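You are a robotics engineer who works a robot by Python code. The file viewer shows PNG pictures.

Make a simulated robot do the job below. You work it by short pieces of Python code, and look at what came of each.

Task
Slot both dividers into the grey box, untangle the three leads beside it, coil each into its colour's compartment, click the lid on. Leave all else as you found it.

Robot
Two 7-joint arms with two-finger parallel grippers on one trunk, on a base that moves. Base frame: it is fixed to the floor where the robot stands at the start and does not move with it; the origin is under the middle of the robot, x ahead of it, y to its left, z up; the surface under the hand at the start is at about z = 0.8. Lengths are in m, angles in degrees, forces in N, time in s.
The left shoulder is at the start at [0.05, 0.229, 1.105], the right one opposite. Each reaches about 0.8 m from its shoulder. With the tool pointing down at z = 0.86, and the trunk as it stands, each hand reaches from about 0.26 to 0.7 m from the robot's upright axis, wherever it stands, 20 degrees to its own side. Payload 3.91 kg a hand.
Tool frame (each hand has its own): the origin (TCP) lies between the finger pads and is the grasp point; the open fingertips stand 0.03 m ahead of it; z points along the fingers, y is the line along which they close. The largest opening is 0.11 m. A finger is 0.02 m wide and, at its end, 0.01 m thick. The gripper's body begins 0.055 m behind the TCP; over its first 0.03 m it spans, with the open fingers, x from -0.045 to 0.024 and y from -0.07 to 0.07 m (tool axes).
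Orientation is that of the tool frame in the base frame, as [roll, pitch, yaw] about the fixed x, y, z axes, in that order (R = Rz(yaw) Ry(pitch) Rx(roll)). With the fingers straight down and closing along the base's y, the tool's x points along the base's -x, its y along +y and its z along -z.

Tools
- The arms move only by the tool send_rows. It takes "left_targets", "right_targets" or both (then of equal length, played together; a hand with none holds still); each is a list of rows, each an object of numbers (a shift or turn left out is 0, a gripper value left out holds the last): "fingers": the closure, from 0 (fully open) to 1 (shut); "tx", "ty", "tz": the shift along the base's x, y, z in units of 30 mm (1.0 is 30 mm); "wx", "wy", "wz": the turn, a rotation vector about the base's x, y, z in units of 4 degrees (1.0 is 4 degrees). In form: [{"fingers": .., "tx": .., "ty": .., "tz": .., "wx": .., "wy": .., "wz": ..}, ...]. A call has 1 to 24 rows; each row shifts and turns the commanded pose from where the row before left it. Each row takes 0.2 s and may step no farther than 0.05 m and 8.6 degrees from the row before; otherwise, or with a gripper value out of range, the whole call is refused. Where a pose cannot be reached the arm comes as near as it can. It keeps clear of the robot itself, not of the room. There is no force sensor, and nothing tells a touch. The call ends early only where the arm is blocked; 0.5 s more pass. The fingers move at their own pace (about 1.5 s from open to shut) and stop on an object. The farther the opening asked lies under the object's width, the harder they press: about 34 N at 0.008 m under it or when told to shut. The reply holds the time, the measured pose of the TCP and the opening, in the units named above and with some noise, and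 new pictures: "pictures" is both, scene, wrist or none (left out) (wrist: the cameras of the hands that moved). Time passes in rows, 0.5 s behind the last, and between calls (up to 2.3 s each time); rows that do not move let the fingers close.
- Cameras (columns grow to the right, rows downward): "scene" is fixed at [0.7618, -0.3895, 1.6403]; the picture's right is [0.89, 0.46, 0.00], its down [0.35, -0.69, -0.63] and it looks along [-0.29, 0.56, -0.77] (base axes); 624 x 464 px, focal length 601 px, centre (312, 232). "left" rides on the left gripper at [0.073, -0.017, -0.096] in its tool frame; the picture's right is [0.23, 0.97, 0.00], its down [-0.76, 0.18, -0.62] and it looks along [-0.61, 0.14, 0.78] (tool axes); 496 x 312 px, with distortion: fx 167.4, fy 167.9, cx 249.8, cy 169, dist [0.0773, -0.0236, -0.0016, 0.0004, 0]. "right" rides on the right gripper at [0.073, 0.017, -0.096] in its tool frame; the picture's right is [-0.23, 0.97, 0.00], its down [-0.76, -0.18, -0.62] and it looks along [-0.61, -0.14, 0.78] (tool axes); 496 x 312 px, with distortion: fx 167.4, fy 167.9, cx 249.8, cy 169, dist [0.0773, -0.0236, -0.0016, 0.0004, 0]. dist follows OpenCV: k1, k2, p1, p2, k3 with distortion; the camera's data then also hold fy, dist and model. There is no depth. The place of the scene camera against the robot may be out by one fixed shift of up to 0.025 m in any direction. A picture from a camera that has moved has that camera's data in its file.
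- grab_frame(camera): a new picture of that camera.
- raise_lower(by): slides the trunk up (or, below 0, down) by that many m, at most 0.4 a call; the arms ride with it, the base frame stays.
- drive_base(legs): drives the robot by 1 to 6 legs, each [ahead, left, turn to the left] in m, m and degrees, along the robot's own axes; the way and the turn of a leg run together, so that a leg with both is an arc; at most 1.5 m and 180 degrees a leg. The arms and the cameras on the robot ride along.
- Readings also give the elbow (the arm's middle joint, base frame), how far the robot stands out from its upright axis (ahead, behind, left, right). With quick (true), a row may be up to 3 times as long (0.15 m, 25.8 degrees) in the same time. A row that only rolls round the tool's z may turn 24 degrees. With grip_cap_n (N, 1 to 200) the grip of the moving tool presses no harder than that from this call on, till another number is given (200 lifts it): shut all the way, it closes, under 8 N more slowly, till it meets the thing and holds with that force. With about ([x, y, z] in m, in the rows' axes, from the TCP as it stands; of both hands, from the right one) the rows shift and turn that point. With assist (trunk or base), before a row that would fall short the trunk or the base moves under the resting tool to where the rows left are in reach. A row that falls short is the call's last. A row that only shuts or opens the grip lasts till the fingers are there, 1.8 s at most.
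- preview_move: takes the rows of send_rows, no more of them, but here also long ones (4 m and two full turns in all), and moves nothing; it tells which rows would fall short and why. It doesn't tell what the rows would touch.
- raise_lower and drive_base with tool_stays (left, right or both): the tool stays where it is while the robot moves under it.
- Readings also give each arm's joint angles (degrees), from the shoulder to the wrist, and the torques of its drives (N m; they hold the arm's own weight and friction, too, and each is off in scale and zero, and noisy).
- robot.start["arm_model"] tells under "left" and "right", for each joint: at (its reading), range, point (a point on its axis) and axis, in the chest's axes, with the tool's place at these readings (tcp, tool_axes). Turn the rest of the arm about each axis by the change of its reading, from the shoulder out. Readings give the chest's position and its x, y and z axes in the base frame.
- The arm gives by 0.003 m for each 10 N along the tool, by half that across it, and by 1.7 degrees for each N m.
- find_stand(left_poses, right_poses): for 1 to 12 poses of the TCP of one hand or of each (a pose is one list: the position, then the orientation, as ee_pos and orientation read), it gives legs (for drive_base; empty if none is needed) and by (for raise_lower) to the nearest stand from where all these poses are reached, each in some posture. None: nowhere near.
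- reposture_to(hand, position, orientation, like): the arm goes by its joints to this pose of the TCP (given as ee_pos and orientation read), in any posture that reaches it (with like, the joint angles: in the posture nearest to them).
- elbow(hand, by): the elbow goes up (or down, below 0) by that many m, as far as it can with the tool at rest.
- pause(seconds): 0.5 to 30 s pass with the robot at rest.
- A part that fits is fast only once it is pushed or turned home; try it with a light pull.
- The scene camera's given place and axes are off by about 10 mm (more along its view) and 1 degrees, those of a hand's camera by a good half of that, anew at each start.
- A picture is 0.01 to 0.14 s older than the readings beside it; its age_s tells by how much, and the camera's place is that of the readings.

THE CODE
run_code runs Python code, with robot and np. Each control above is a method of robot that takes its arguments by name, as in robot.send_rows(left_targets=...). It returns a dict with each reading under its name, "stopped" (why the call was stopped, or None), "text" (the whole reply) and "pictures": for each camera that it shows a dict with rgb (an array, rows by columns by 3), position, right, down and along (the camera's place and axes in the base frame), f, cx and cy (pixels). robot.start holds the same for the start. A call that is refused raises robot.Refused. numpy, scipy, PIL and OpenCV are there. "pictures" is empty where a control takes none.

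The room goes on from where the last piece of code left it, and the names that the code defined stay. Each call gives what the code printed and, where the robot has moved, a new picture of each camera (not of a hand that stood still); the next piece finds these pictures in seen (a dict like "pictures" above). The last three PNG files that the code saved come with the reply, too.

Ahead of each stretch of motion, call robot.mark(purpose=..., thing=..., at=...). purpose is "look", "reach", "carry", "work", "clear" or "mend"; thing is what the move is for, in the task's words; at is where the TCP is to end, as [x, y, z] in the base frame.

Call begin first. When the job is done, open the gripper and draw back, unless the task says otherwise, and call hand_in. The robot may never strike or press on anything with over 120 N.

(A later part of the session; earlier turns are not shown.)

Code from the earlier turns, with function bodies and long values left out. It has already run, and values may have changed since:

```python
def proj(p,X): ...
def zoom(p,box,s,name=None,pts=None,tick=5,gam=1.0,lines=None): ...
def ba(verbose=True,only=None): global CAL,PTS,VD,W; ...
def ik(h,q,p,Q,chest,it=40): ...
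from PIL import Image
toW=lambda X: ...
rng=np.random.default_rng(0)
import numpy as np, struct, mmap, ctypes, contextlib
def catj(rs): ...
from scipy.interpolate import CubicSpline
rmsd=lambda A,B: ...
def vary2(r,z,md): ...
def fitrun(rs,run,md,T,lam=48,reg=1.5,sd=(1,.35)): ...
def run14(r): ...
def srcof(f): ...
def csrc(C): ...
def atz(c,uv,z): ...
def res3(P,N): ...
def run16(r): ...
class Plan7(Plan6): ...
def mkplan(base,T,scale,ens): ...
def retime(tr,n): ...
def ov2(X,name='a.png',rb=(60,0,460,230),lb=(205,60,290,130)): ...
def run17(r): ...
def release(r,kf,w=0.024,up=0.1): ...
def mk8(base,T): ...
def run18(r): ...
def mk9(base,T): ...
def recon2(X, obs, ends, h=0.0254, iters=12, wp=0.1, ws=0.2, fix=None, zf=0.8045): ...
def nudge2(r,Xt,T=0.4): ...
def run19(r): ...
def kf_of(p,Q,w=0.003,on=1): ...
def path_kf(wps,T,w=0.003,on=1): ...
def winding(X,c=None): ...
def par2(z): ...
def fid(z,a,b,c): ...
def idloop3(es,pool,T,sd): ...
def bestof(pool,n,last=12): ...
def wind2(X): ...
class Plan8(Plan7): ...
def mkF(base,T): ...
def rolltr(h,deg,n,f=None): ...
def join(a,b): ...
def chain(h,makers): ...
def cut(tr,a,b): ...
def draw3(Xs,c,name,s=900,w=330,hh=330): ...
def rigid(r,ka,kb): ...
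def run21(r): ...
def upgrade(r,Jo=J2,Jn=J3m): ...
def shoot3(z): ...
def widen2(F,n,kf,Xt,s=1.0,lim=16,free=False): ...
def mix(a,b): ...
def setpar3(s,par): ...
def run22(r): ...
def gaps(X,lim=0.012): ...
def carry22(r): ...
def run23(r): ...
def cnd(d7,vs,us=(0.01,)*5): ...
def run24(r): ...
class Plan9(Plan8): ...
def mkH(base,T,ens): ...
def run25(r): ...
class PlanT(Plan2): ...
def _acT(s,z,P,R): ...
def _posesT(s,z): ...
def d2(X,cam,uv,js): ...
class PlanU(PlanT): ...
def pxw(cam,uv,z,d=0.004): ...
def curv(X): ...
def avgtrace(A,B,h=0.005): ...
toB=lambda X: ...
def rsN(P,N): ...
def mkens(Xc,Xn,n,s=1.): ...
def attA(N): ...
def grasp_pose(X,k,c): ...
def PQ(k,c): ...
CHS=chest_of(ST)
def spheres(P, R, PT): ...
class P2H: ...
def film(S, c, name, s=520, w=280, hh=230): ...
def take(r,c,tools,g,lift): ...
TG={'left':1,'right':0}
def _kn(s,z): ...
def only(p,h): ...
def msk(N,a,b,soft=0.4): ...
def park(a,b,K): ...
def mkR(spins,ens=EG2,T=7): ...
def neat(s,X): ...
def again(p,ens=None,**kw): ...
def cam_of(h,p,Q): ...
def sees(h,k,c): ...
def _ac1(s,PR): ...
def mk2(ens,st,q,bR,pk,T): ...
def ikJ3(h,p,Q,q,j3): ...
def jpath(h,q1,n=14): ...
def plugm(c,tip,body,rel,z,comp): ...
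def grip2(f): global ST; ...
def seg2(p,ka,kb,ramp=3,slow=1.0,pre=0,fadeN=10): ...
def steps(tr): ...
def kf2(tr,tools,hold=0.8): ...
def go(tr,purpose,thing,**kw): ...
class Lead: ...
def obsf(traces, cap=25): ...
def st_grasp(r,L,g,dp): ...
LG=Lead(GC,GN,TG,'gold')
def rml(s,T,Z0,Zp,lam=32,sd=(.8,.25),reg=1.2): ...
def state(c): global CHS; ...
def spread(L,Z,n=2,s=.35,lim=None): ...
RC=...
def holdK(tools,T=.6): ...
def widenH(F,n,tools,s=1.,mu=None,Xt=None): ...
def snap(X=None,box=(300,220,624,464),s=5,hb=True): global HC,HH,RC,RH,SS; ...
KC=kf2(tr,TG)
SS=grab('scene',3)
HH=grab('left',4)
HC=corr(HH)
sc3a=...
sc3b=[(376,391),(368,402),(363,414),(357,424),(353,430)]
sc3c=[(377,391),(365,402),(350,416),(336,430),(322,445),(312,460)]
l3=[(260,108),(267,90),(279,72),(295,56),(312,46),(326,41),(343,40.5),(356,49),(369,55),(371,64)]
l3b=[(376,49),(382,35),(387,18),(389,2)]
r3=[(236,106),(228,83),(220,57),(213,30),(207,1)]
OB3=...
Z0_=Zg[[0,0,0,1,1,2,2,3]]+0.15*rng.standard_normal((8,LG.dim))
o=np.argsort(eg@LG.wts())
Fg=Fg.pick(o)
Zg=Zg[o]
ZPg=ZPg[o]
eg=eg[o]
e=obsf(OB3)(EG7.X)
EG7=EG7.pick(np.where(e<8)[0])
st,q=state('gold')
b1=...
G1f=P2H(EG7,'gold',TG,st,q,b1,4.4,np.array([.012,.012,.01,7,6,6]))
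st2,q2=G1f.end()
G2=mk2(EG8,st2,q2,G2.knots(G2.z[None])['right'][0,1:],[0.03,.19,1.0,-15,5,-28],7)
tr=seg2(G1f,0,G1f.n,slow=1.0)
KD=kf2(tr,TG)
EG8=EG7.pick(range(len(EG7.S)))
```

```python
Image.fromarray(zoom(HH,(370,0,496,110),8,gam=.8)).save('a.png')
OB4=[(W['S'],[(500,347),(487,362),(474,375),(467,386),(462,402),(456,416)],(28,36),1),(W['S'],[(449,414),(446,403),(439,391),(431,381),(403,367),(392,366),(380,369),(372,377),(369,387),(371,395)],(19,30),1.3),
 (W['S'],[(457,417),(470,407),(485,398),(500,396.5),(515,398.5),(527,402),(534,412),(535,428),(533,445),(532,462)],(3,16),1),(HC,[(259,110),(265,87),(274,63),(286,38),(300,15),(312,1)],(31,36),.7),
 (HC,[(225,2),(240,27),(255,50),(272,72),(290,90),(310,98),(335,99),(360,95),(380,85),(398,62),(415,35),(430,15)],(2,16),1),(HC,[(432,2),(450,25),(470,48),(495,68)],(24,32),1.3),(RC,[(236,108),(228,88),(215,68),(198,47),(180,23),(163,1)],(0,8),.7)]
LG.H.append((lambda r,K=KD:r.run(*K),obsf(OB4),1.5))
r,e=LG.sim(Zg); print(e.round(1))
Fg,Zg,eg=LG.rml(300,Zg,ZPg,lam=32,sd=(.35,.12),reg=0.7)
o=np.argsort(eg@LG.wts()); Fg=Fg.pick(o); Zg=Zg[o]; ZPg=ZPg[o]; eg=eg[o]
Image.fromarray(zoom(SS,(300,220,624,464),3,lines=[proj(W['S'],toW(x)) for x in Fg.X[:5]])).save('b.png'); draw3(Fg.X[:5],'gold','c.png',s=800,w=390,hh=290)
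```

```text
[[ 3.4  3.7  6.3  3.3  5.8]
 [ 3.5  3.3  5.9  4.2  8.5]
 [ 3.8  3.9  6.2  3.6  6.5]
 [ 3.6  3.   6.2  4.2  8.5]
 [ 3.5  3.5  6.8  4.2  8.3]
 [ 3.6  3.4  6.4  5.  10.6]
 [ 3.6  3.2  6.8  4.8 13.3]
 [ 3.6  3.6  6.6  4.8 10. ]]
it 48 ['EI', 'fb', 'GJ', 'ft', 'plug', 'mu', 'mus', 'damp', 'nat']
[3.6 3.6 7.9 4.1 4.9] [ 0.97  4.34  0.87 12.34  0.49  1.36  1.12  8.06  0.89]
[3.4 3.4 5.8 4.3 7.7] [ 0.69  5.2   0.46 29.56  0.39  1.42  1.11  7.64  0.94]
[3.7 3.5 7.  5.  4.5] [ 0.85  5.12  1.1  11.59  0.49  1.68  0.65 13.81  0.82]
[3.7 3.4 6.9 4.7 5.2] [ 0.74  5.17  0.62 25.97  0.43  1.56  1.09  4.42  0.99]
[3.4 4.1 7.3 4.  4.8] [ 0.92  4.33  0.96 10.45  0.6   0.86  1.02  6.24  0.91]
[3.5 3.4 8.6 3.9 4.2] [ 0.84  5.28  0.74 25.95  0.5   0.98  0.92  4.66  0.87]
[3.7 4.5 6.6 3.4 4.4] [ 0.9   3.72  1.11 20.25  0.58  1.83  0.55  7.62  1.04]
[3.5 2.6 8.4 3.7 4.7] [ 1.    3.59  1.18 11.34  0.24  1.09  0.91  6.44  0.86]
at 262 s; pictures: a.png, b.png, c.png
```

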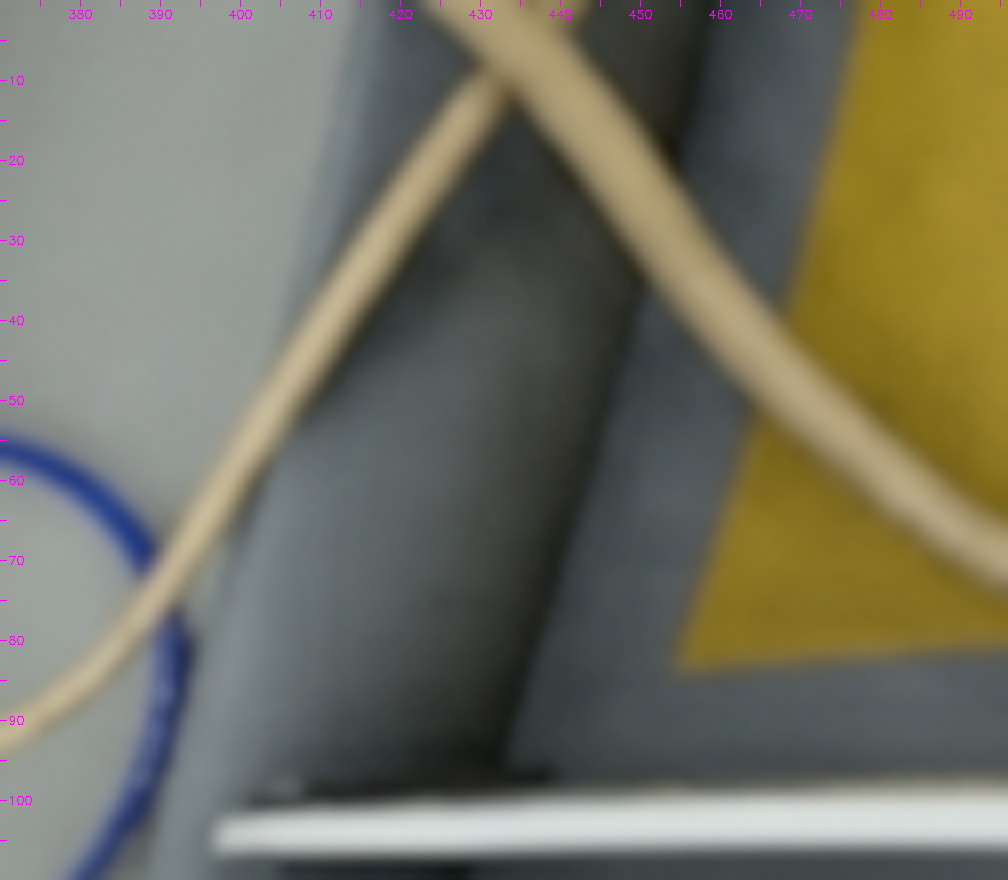

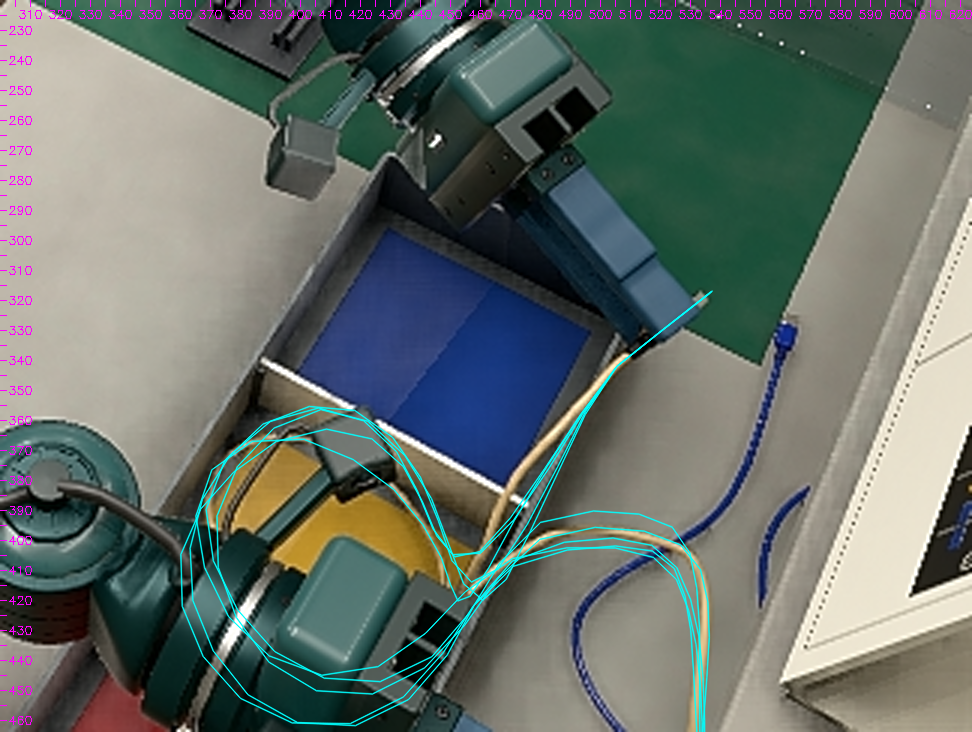

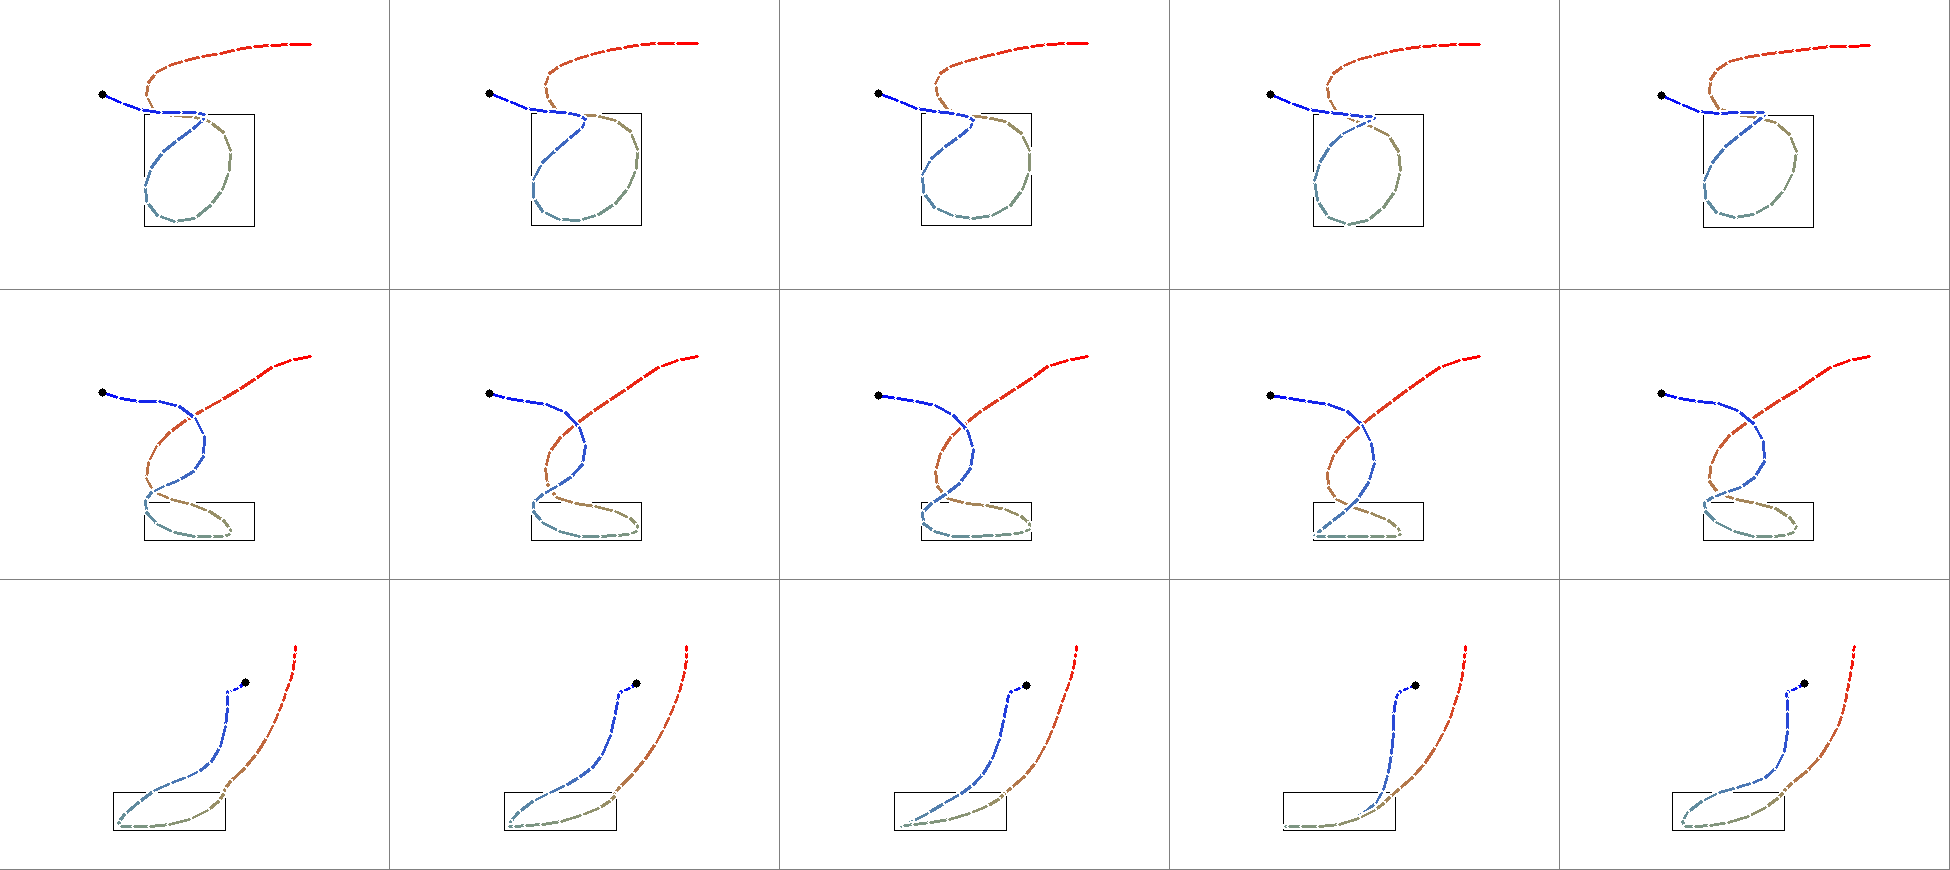

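```python
EG9=catj([Fg,widenH(Fg,32,TG,0.7,(0.8,1.6))]); e=obsf(OB4)(EG9.X); print(e.round()); EG9=EG9.pick(np.where(e<9)[0])
st,q=state('gold')
bL=np.array([[0.07,0.02,0.99,5,50,-15],[0.03,-0.05,0.97,-55,35,-15],[-0.04,-0.04,0.93,-115,20,-15],[-0.035,0.025,0.85,-175,10,-10]])
bR=st['right']+(np.array([0.14,-0.27,1.02,-72,82,0])-st['right'])*np.array([.7,1,1,1])[:,None]
GL=only(P2H(EG9,'gold',TG,st,q,{'left':bL,'right':bR},8,np.array([.02,.02,.015,14,8,8]),'left'),'left'); GL.mask=msk(37,17,37); GL.wr=(16,37); GL.wmin=1.35; GL.wt=.5; GL.tmin=1.25; GL.wtop=8; GL.wneat=3; GL.wn=.5
GL.show(); film(GL.S[:,0,:3],'gold','b.png'); GL.opt(220,64,2,(1.2,.5)); film(GL.S[:,0,:3],'gold','a.png'); print(GL.lc.round(1))
```

```text
[4. 5. 5. 5. 4. 5. 5. 8. 4. 4. 5. 4. 5. 5. 5. 7. 5. 4. 5. 4. 5. 5. 5. 7. 4. 5. 5. 4. 5. 5. 5. 7. 5. 5. 5. 4. 5. 5. 5. 7.]
f 5.01 arm 0.20 out [8 7 7 3 2 7 7 9 7 7 7 3 5 7 8 7 8 7 8 3 2 0 8 3] wind [ 0.3  0.9  0.4  0.9  1.2  0.3  0.4 -0.5  0.4  0.6  0.4  0.9] turn [1.  1.  0.9 1.  1.1 0.9 1.  0.8 1.  1.  0.9 1.1]
left E 0.0000 cl 0.006 qend [  75.   17. -114.   76.   75.  -46. -101.]
[[   0.061    0.11     0.985   55.      70.     -24.   ]
 [   0.07     0.02     0.99     5.      50.     -15.   ]
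 [   0.03    -0.05     0.97   -55.      35.     -15.   ]
 [  -0.04    -0.04     0.93  -115.      20.     -15.   ]
 [  -0.035    0.025    0.85  -175.      10.     -10.   ]]
right E 0.0056 cl 0.029 qend [ 27.  21. -25.  79. -23. -24. 118.]
[[  0.126  -0.126   1.026 -84.     90.      1.   ]
 [  0.136  -0.227   1.022 -75.     84.      0.   ]
 [  0.14   -0.27    1.02  -72.     82.      0.   ]
 [  0.14   -0.27    1.02  -72.     82.      0.   ]
 [  0.14   -0.27    1.02  -72.     82.      0.   ]]
gap 0.045
it 104 med 5.32 -> 1.32
f 1.55 arm 0.24 out [4 0 0 0 0 0 1 4 0 0 8 0 0 0 3 0 0 0 0 0 6 3 0 0] wind [1.3 1.3 1.5 1.3 1.4 1.4 1.4 1.3 1.4 1.3 0.5 1.4] turn [1.  1.1 1.2 1.1 1.2 1.2 1.1 1.1 1.2 1.1 1.  1.1]
left E 0.0001 cl 0.006 qend [  69.   -0. -103.   39.   96.  -69. -134.]
[[   0.061    0.11     0.985   55.      70.     -24.   ]
 [   0.045    0.06     0.944   -4.      47.     -16.   ]
 [   0.02    -0.049    0.957  -74.      37.     -24.   ]
 [  -0.11    -0.118    0.977 -127.      -9.     -26.   ]
 [  -0.009   -0.       0.856 -178.      -9.      -5.   ]]
right E 0.0056 cl 0.029 qend [ 27.  21. -25.  79. -23. -24. 118.]
[[  0.126  -0.126   1.026 -84.     90.      1.   ]
 [  0.136  -0.227   1.022 -75.     84.      0.   ]
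 [  0.14   -0.27    1.02  -72.     82.      0.   ]
 [  0.14   -0.27    1.02  -72.     82.      0.   ]
 [  0.14   -0.27    1.02  -72.     82.      0.   ]]
gap 0.022
[[3.1 0.7 0.4 0.6 0.1 0.1 2.2 3.1 0.1 1.  6.2 0.8 0.1 0.5 3.  0.2 0.1 0.7 0.1 0.3 5.5 2.7 0.3 0.3 0.2 1.8 2.3 0.2 3.3 0.2 1.7 1.1 0.6 1.8 1.4 0.5 0.2 0.4 1.8 2.7]]
at 262 s; pictures: b.png, a.png
```

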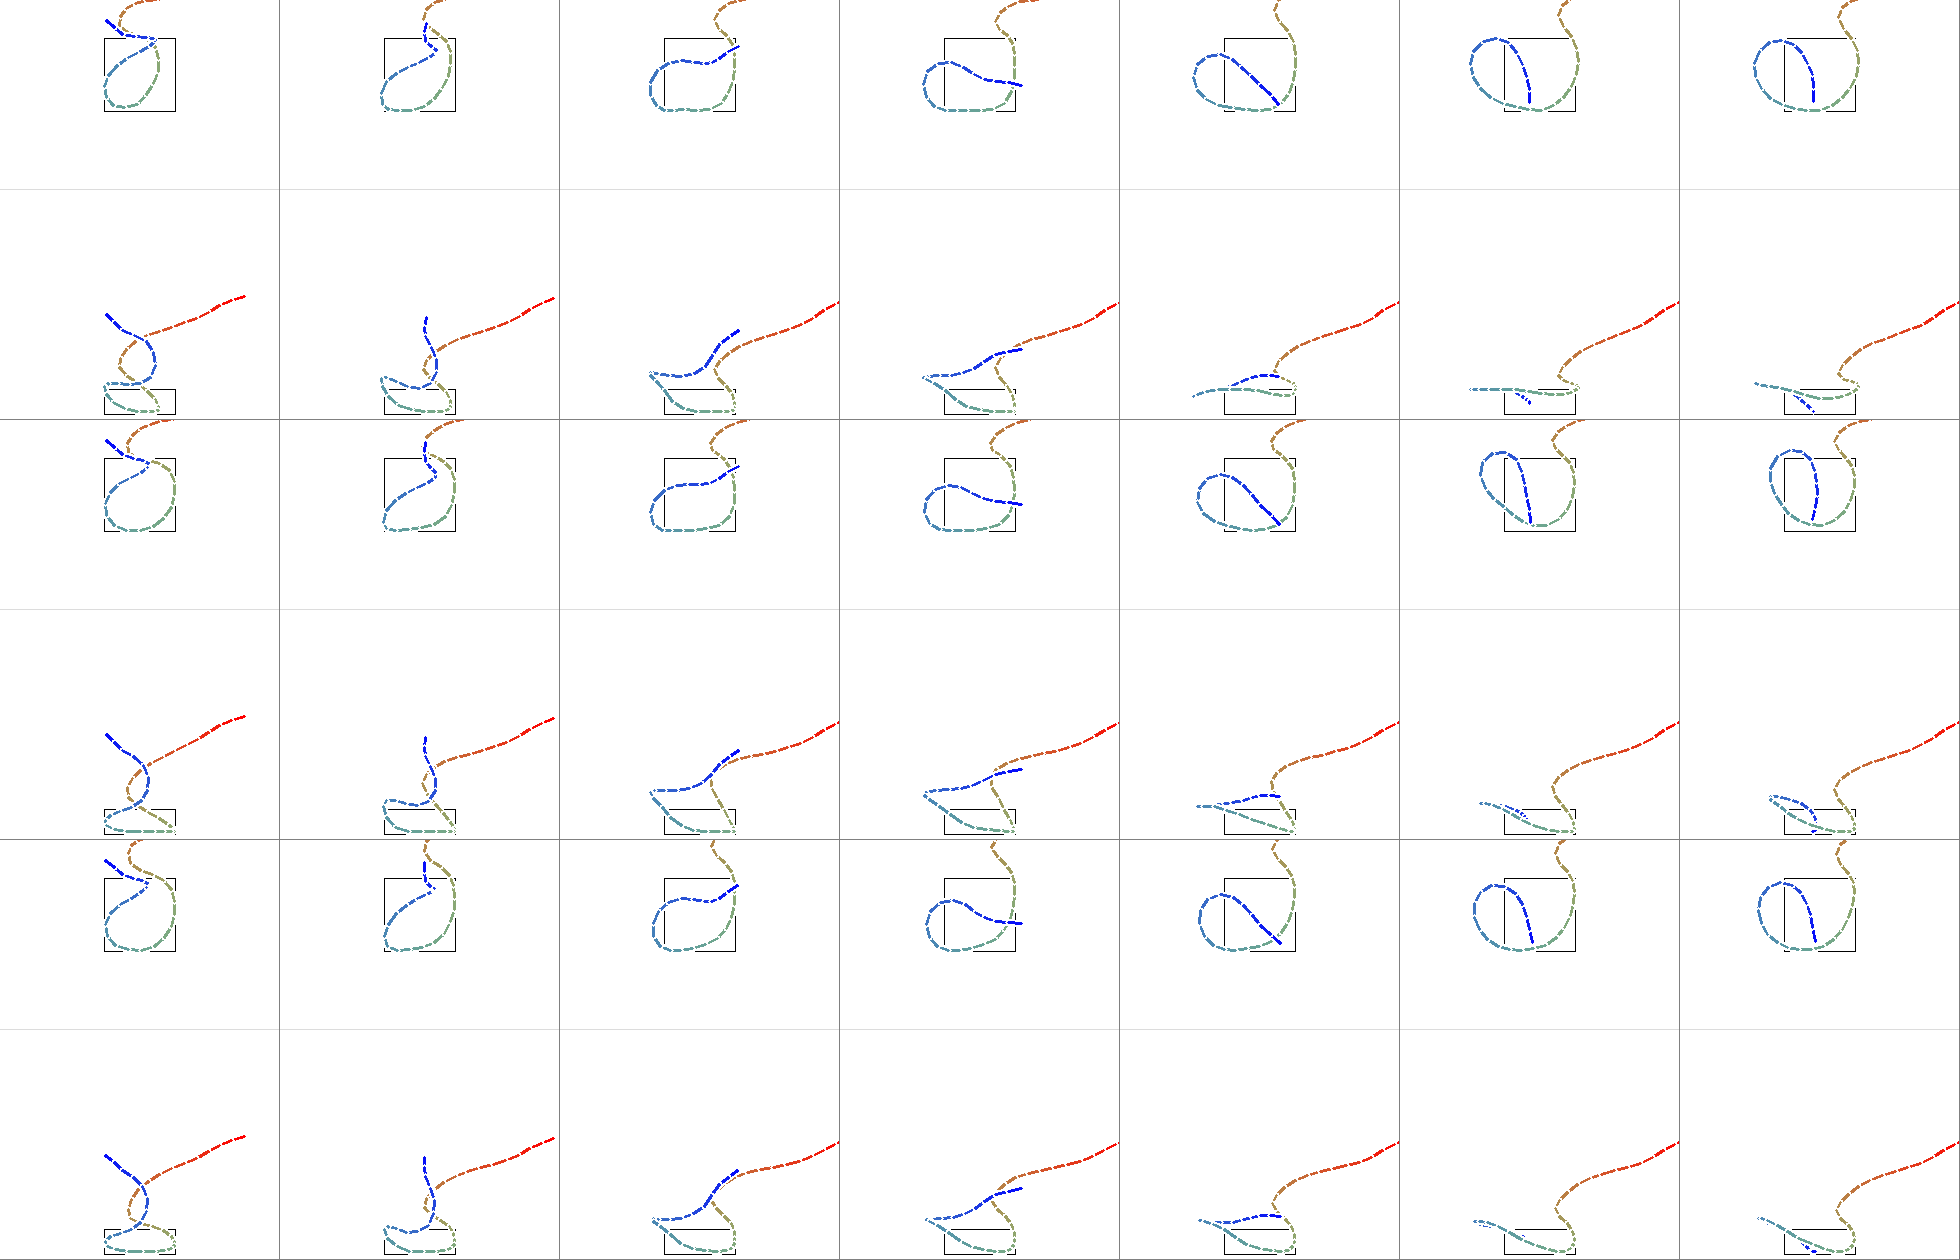

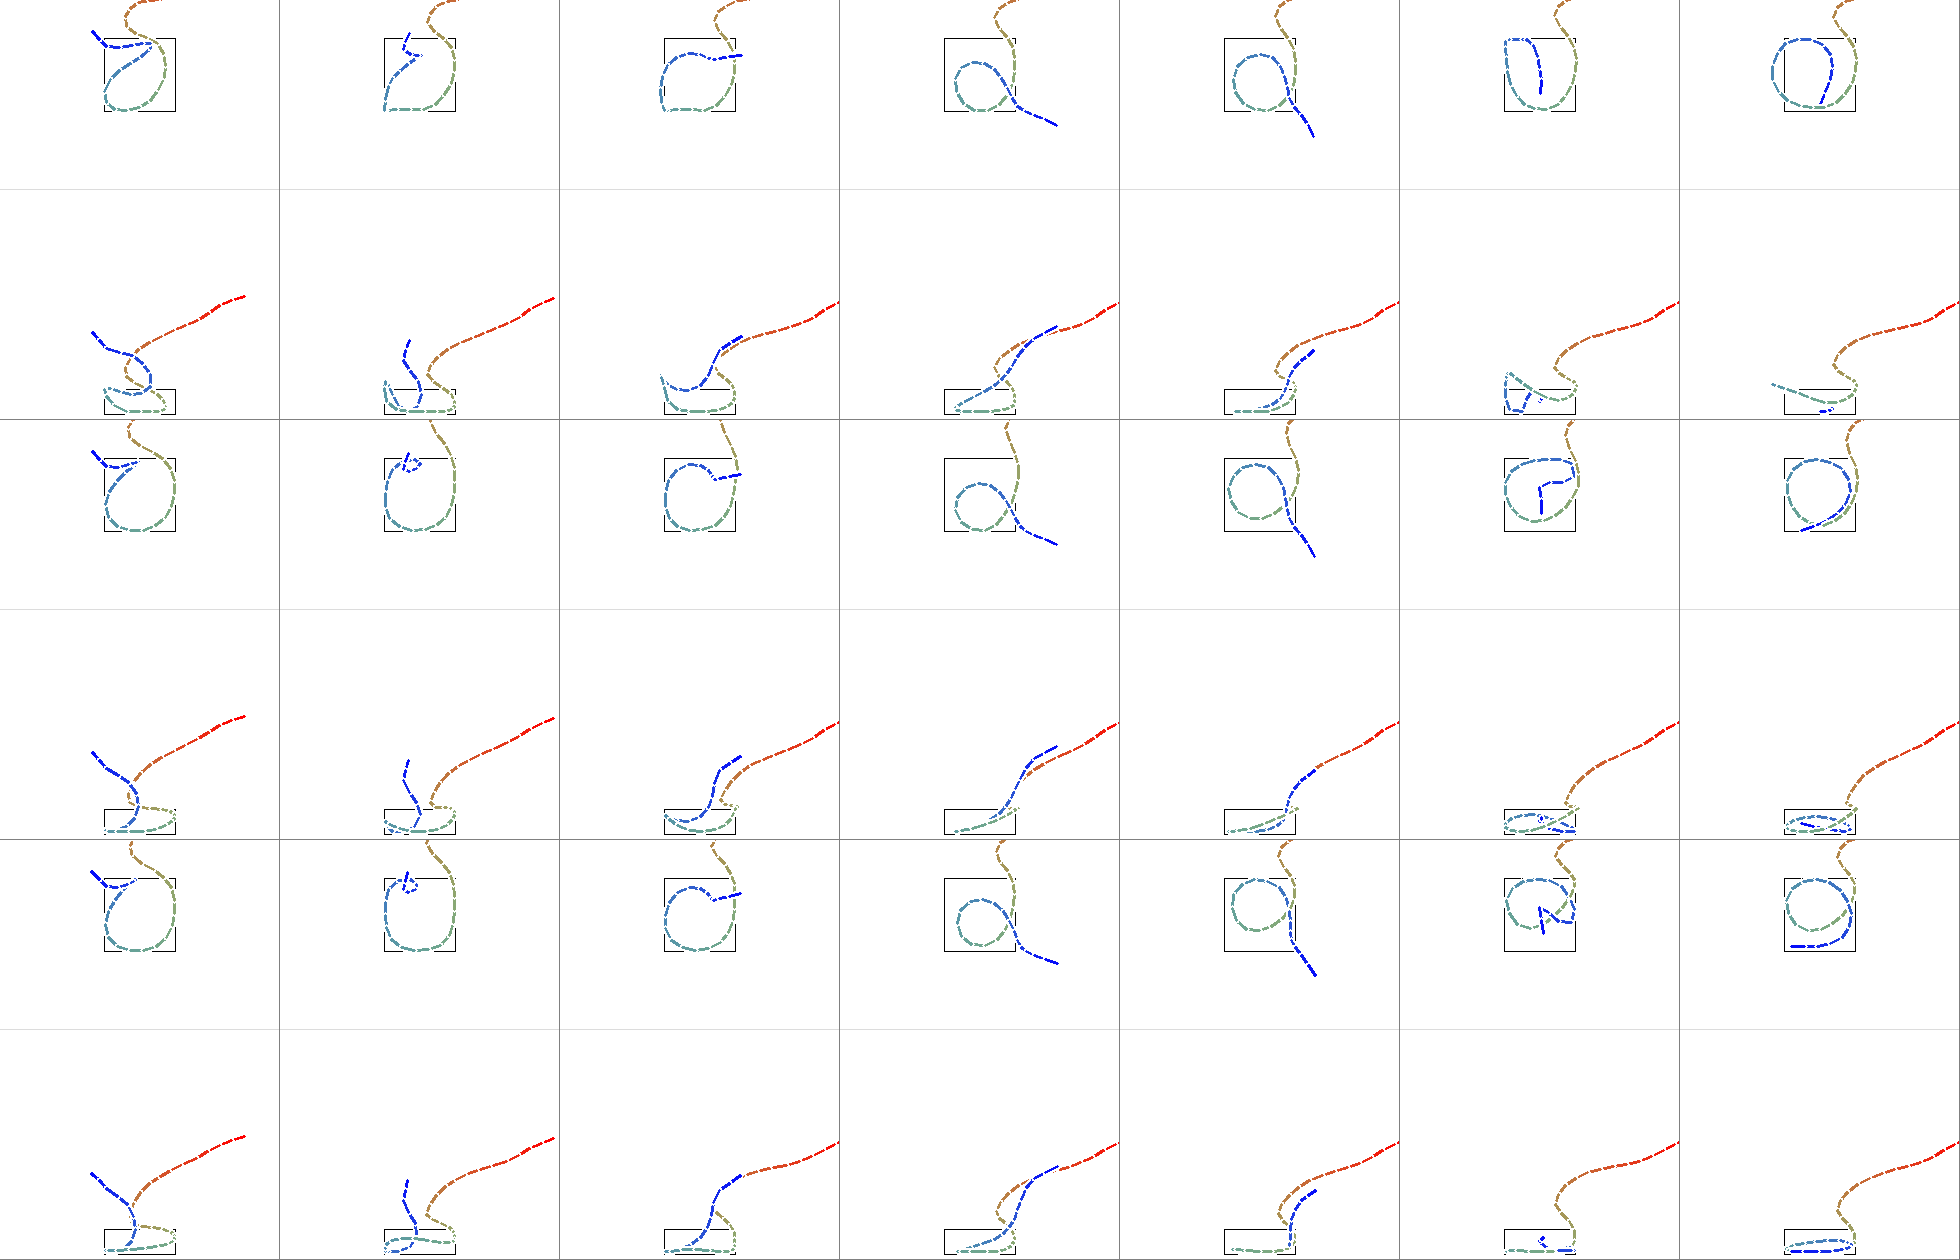

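```python
def refine(p,K,T=None,ens=None):
    # same path, more knots
    u=np.linspace(0,1,K+1)[1:]; b={h:CubicSpline(np.linspace(0,1,p.K+1),k[0],bc_type='natural')(u) for h,k in p.knots(p.z[None]).items()}
    n=P2H(ens or p.ens,p.c,p.tools,p.start,p.q0,b,T or p.T,p.scale,p.rel)
    for k,v in p.__dict__.items():
        if k in ('mask','wr','wmin','wt','tmin','wtop','wneat','wn','dmax','sgn','wi','w1','zend','ww','mid','wlow','ws','ztop'): setattr(n,k,v)
    return n
GL2=refine(GL,5,8.4); GL2.base['right'][:,0]-=0.005; GL2.base['right'][:,4]-=8; GL2.scale=np.array([.013,.013,.01,9,6,6]); GL2.wi=0.6
GL2.opt(330,80,3,(1,.45)); film(GL2.S[:,0,:3],'gold','a.png'); print(GL2.lc.round(1))
```

```text
it 94 med 2.86 -> 1.53
f 0.89 arm 0.27 out [2 5 0 0 0 0 2 0 0 0 0 0 0 0 0 0 0 0 0 0 0 3 0 0] wind [1.3 1.2 1.4 1.4 1.4 1.3 1.4 1.4 1.4 1.3 1.4 1.4] turn [1.3 1.1 1.2 1.2 1.3 1.2 1.2 1.2 1.3 1.2 1.2 1.1]
left E 0.0002 cl 0.003 qend [  66.   -2.  -96.   31.   96.  -72. -149.]
[[   0.061    0.11     0.985   55.      70.     -24.   ]
 [   0.045    0.049    0.931    3.      57.     -20.   ]
 [   0.071   -0.019    0.98   -46.      34.     -22.   ]
 [  -0.028   -0.067    0.969  -99.      15.     -23.   ]
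 [  -0.128   -0.109    0.967 -145.     -24.     -24.   ]
 [  -0.004    0.001    0.852 -186.     -11.      -9.   ]]
right E 0.0038 cl 0.029 qend [ 32.  28. -34.  84.   9. -34. 117.]
[[  0.126  -0.126   1.026 -84.     90.      1.   ]
 [  0.103  -0.217   1.024 -52.     80.     -5.   ]
 [  0.123  -0.257   1.03  -62.     85.     -7.   ]
 [  0.147  -0.243   0.997 -75.     84.     -7.   ]
 [  0.158  -0.259   1.024 -71.     57.      8.   ]
 [  0.124  -0.24    1.009 -82.     68.     11.   ]]
gap 0.027
[[1.8 4.  0.1 0.2 0.1 0.5 2.1 0.2 0.1 0.2 0.1 0.3 0.1 0.2 0.1 0.3 0.1 0.4 1.3 0.2 0.4 4.6 0.3 0.  0.  0.1 2.2 0.1 0.1 0.4 0.1 0.5 0.  0.1 2.7 0.1 0.1 0.1 0.1 0.7]]
at 262 s; pictures: a.png
```

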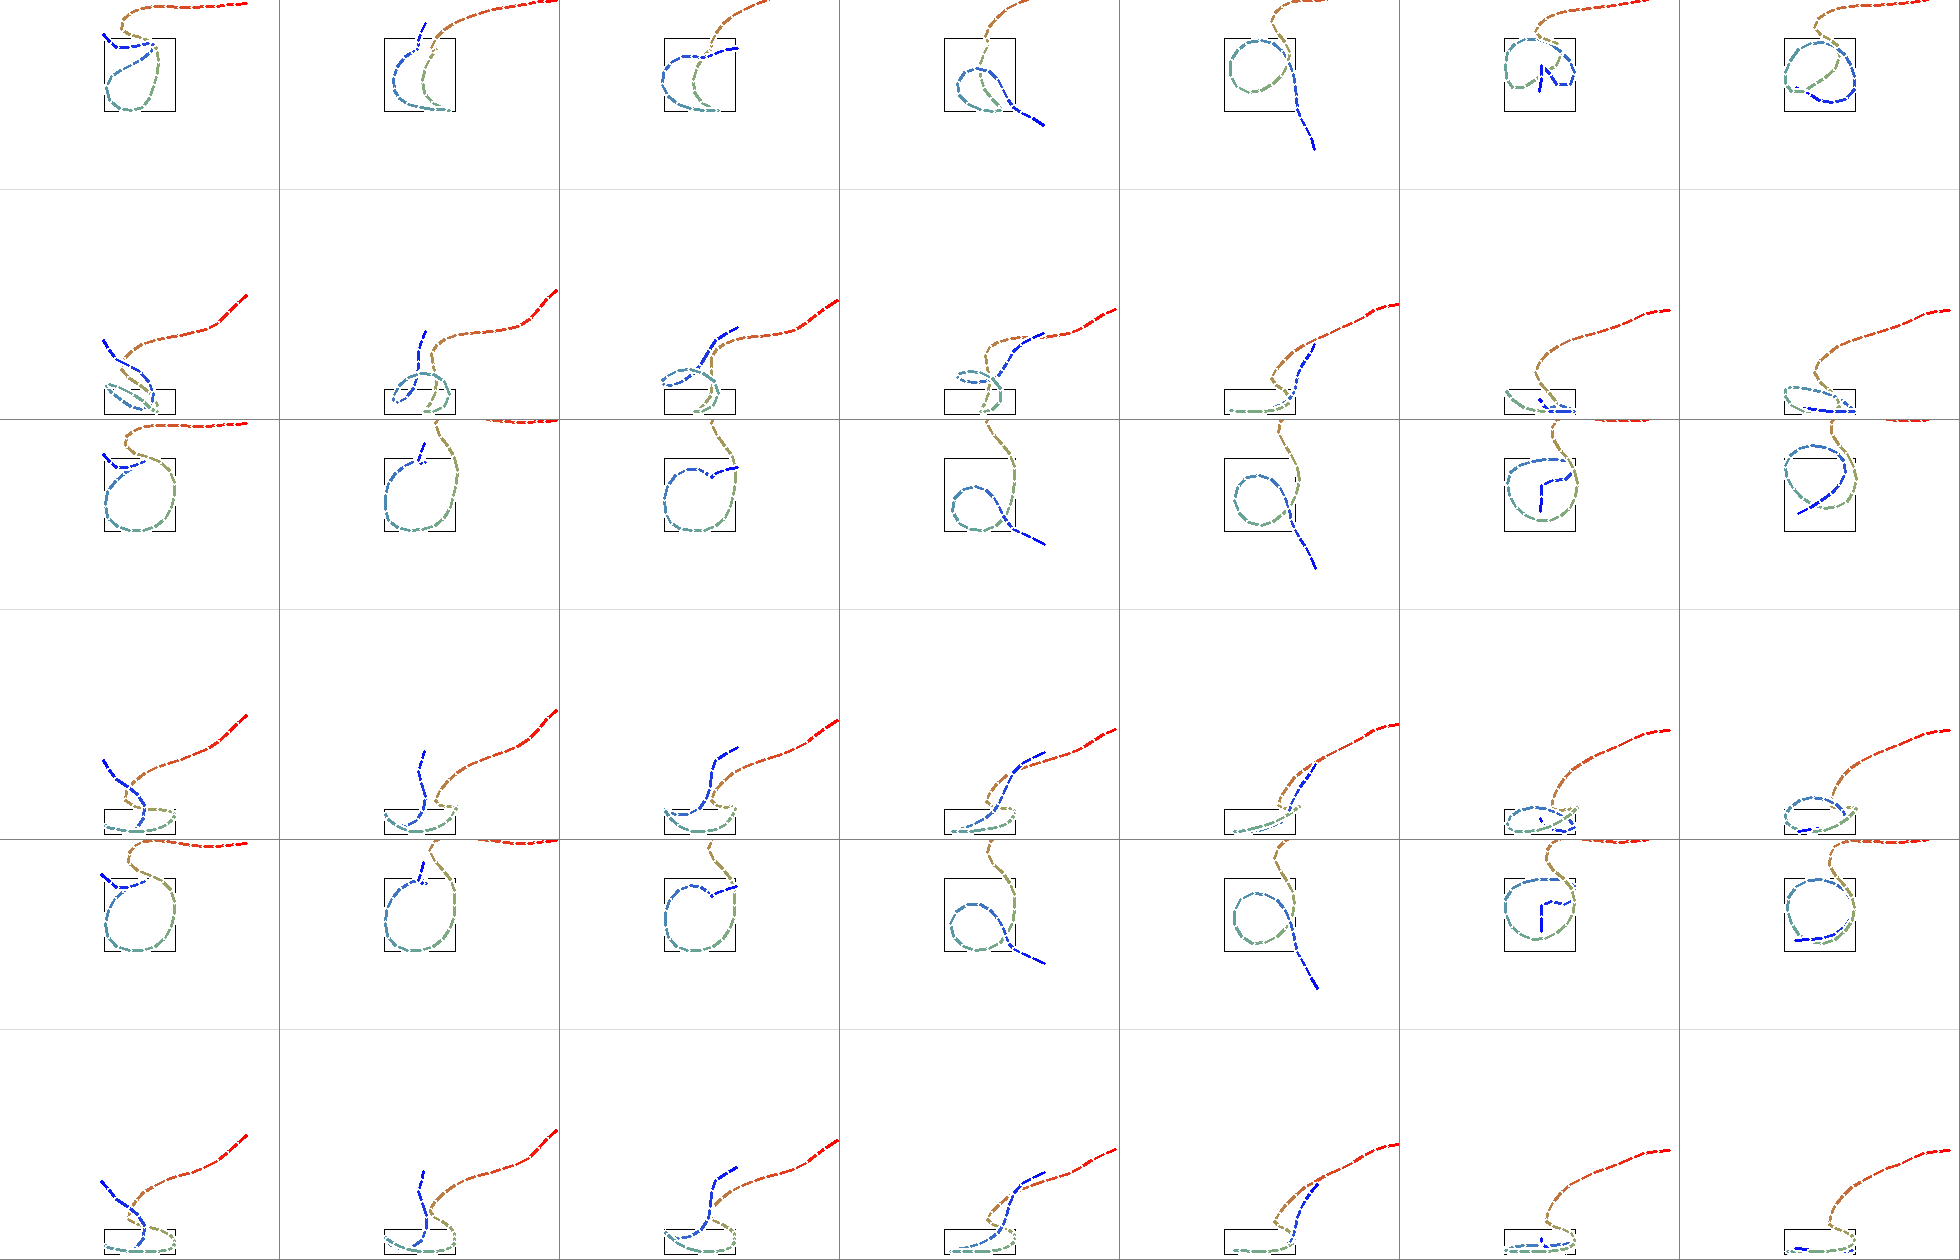

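```python
def after(p):
    PR=p.poses(p.z[None]); S,r=p.roll(PR,p.ens); return r
rA=after(GL2); ok=np.where(GL2.lc[0]<0.8)[0]; EG10=rA.pick(ok); st3,q3=GL2.end()
obsL=np.array([0.0,0.24,1.08,-90,0,-45.]); st3['left']=obsL; q3['left']=ik('left',q3['left'],*PQ(obsL,'gold'),CHS)[0]; print(q3, sees('left',obsL,'gold'))
def mk3(ens,st,q,bR,T,tools={'right':0},h='right',c='gold'):
    p=P2H(ens,c,tools,st,q,{h:np.array(bR,float)},T,np.array([.025,.025,.018,15,9,9]),h); p.wmin=2.2; p.wt=.4; p.tmin=1.9; p.wtop=8; p.wneat=2.5; p.wn=.3; p.wi=.4; return p
inits=[([[0.05,-0.27,1.12,-10,60,20],[-0.13,-.11,1.01,40,35,18],[-0.05,.07,.99,75,8,35],[0.02,-0.01,.846,70,10,22]],8),
       ([[0.08,-0.1,1.08,-30,55,15],[-0.03,.05,1.02,30,35,20],[-0.1,-.03,.96,100,15,20],[0.02,0.0,.848,170,5,15]],9),
       ([[0.08,-0.15,1.03,-90,55,5],[0.0,-.08,.98,-110,40,5],[-0.05,-.02,.93,-120,25,5],[-0.01,0.02,.85,-120,12,10]],6)]
R3s=[]
for b,T in inits:
    p=mk3(EG10,st3,q3,b,T); p.opt(130,64,2,(1.3,.5)); print(p.lc.round(1)); R3s.append(p)
for p,nm in zip(R3s,'abc'): film(p.S[:,0,:2],'gold',nm+'.png')
```

```text
{'left': array([ 75.009,  53.752, -77.951,  71.332, 125.911, -76.035, -73.983]), 'right': array([ 32.171,  28.154, -34.268,  84.121,   9.274, -34.247, 117.08 ])} [[288, 53], [268, 87], [225, 70], [230, 27]]
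it 70 med 5.05 -> 1.84
f 2.04 arm 0.18 out [0 4 0 4 5 4 6 5 0 4 0 0 5 4 9 0 3 7 3 0 0 0 2 7] wind [2.6 2.5 2.3 2.4 2.1 2.5 2.4 2.1 2.5 2.5 2.3 2.4] turn [2.2 2.2 2.3 2.1 2.1 2.2 2.2 2.2 2.1 2.2 2.2 2.1]
right E 0.0001 cl 0.011 qend [ 51.  12. -77.  67.  44. -53.  42.]
[[  0.124  -0.24    1.009 -82.     68.     11.   ]
 [ -0.017  -0.269   1.075  -9.     67.     31.   ]
 [ -0.113  -0.131   1.045  52.     55.     43.   ]
 [ -0.061   0.075   0.997  55.     25.     35.   ]
 [  0.007  -0.016   0.852  10.     21.     17.   ]]
gap 0.103
[[0.9 2.  0.9 1.4 3.8 1.7 2.1 3.3 0.2 1.2 1.  0.3 3.2 1.9 5.  0.2 2.5 2.4 2.6 1.4 0.4 0.4 2.4 4.5 0.4 1.8 2.5 2.9 0.5 4.1 0.4 2.8 0.3]]
it 65 med 4.69 -> 2.61
f 2.46 arm 0.16 out [4 0 3 3 2 7 2 2 0 3 4 3 3 2 9 0 5 5 4 1 0 4 4 7] wind [2.7 2.8 1.9 2.7 2.4 2.3 2.3 2.6 2.4 2.  1.9 2.8] turn [2.4 2.6 0.6 2.5 2.2 2.  2.1 2.3 2.3 1.5 1.3 2.5]
right E 0.0001 cl 0.003 qend [  61.   -0.  -84.   41.   84.  -56. -102.]
[[  0.124  -0.24    1.009 -82.     68.     11.   ]
 [  0.027  -0.084   1.068 -18.     80.     16.   ]
 [  0.03   -0.045   0.99   38.     37.     20.   ]
 [ -0.132   0.005   0.959  80.      2.     32.   ]
 [  0.007   0.021   0.851 132.      1.     22.   ]]
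gap 0.152
[[1.7 0.2 3.2 1.2 1.4 3.  1.6 1.3 0.5 2.2 3.4 1.2 5.8 1.5 3.5 1.4 2.4 2.7 1.8 2.4 1.  1.6 3.2 4.7 2.6 2.2 2.7 4.8 2.1 4.  2.  1.  1.5]]
it 85 med 5.53 -> 2.06
f 2.11 arm 0.13 out [ 0  4  0 13  0  3  4  0  0  0  0  0  7  0  9  4  0  2  0  0  1  5  0  0] wind [2.2 2.2 2.4 1.4 2.4 2.4 2.3 2.4 1.8 2.4 1.9 2.4] turn [1.2 1.3 1.2 0.8 1.1 1.1 1.1 1.1 1.1 1.2 1.2 1.1]
right E 0.0001 cl 0.006 qend [ 56.  -1. -79.  52.  43. -70.  52.]
[[  0.124  -0.24    1.009 -82.     68.     11.   ]
 [  0.011  -0.148   0.971 -65.     32.     14.   ]
 [ -0.043  -0.063   0.926 -43.     22.     13.   ]
 [ -0.088  -0.017   0.977 -31.     20.     -0.   ]
 [  0.006  -0.011   0.846  -1.     14.     -1.   ]]
gap 0.12
[[1.5 2.2 1.5 5.1 1.7 2.8 2.6 1.8 2.4 1.2 1.6 1.2 3.9 1.2 3.9 2.3 1.4 2.2 1.2 1.7 1.6 2.5 1.1 1.6 1.5 1.4 2.8 2.1 1.3 1.5 1.9 1.8 1.2]]
at 262 s; pictures: a.png, b.png, c.png
```

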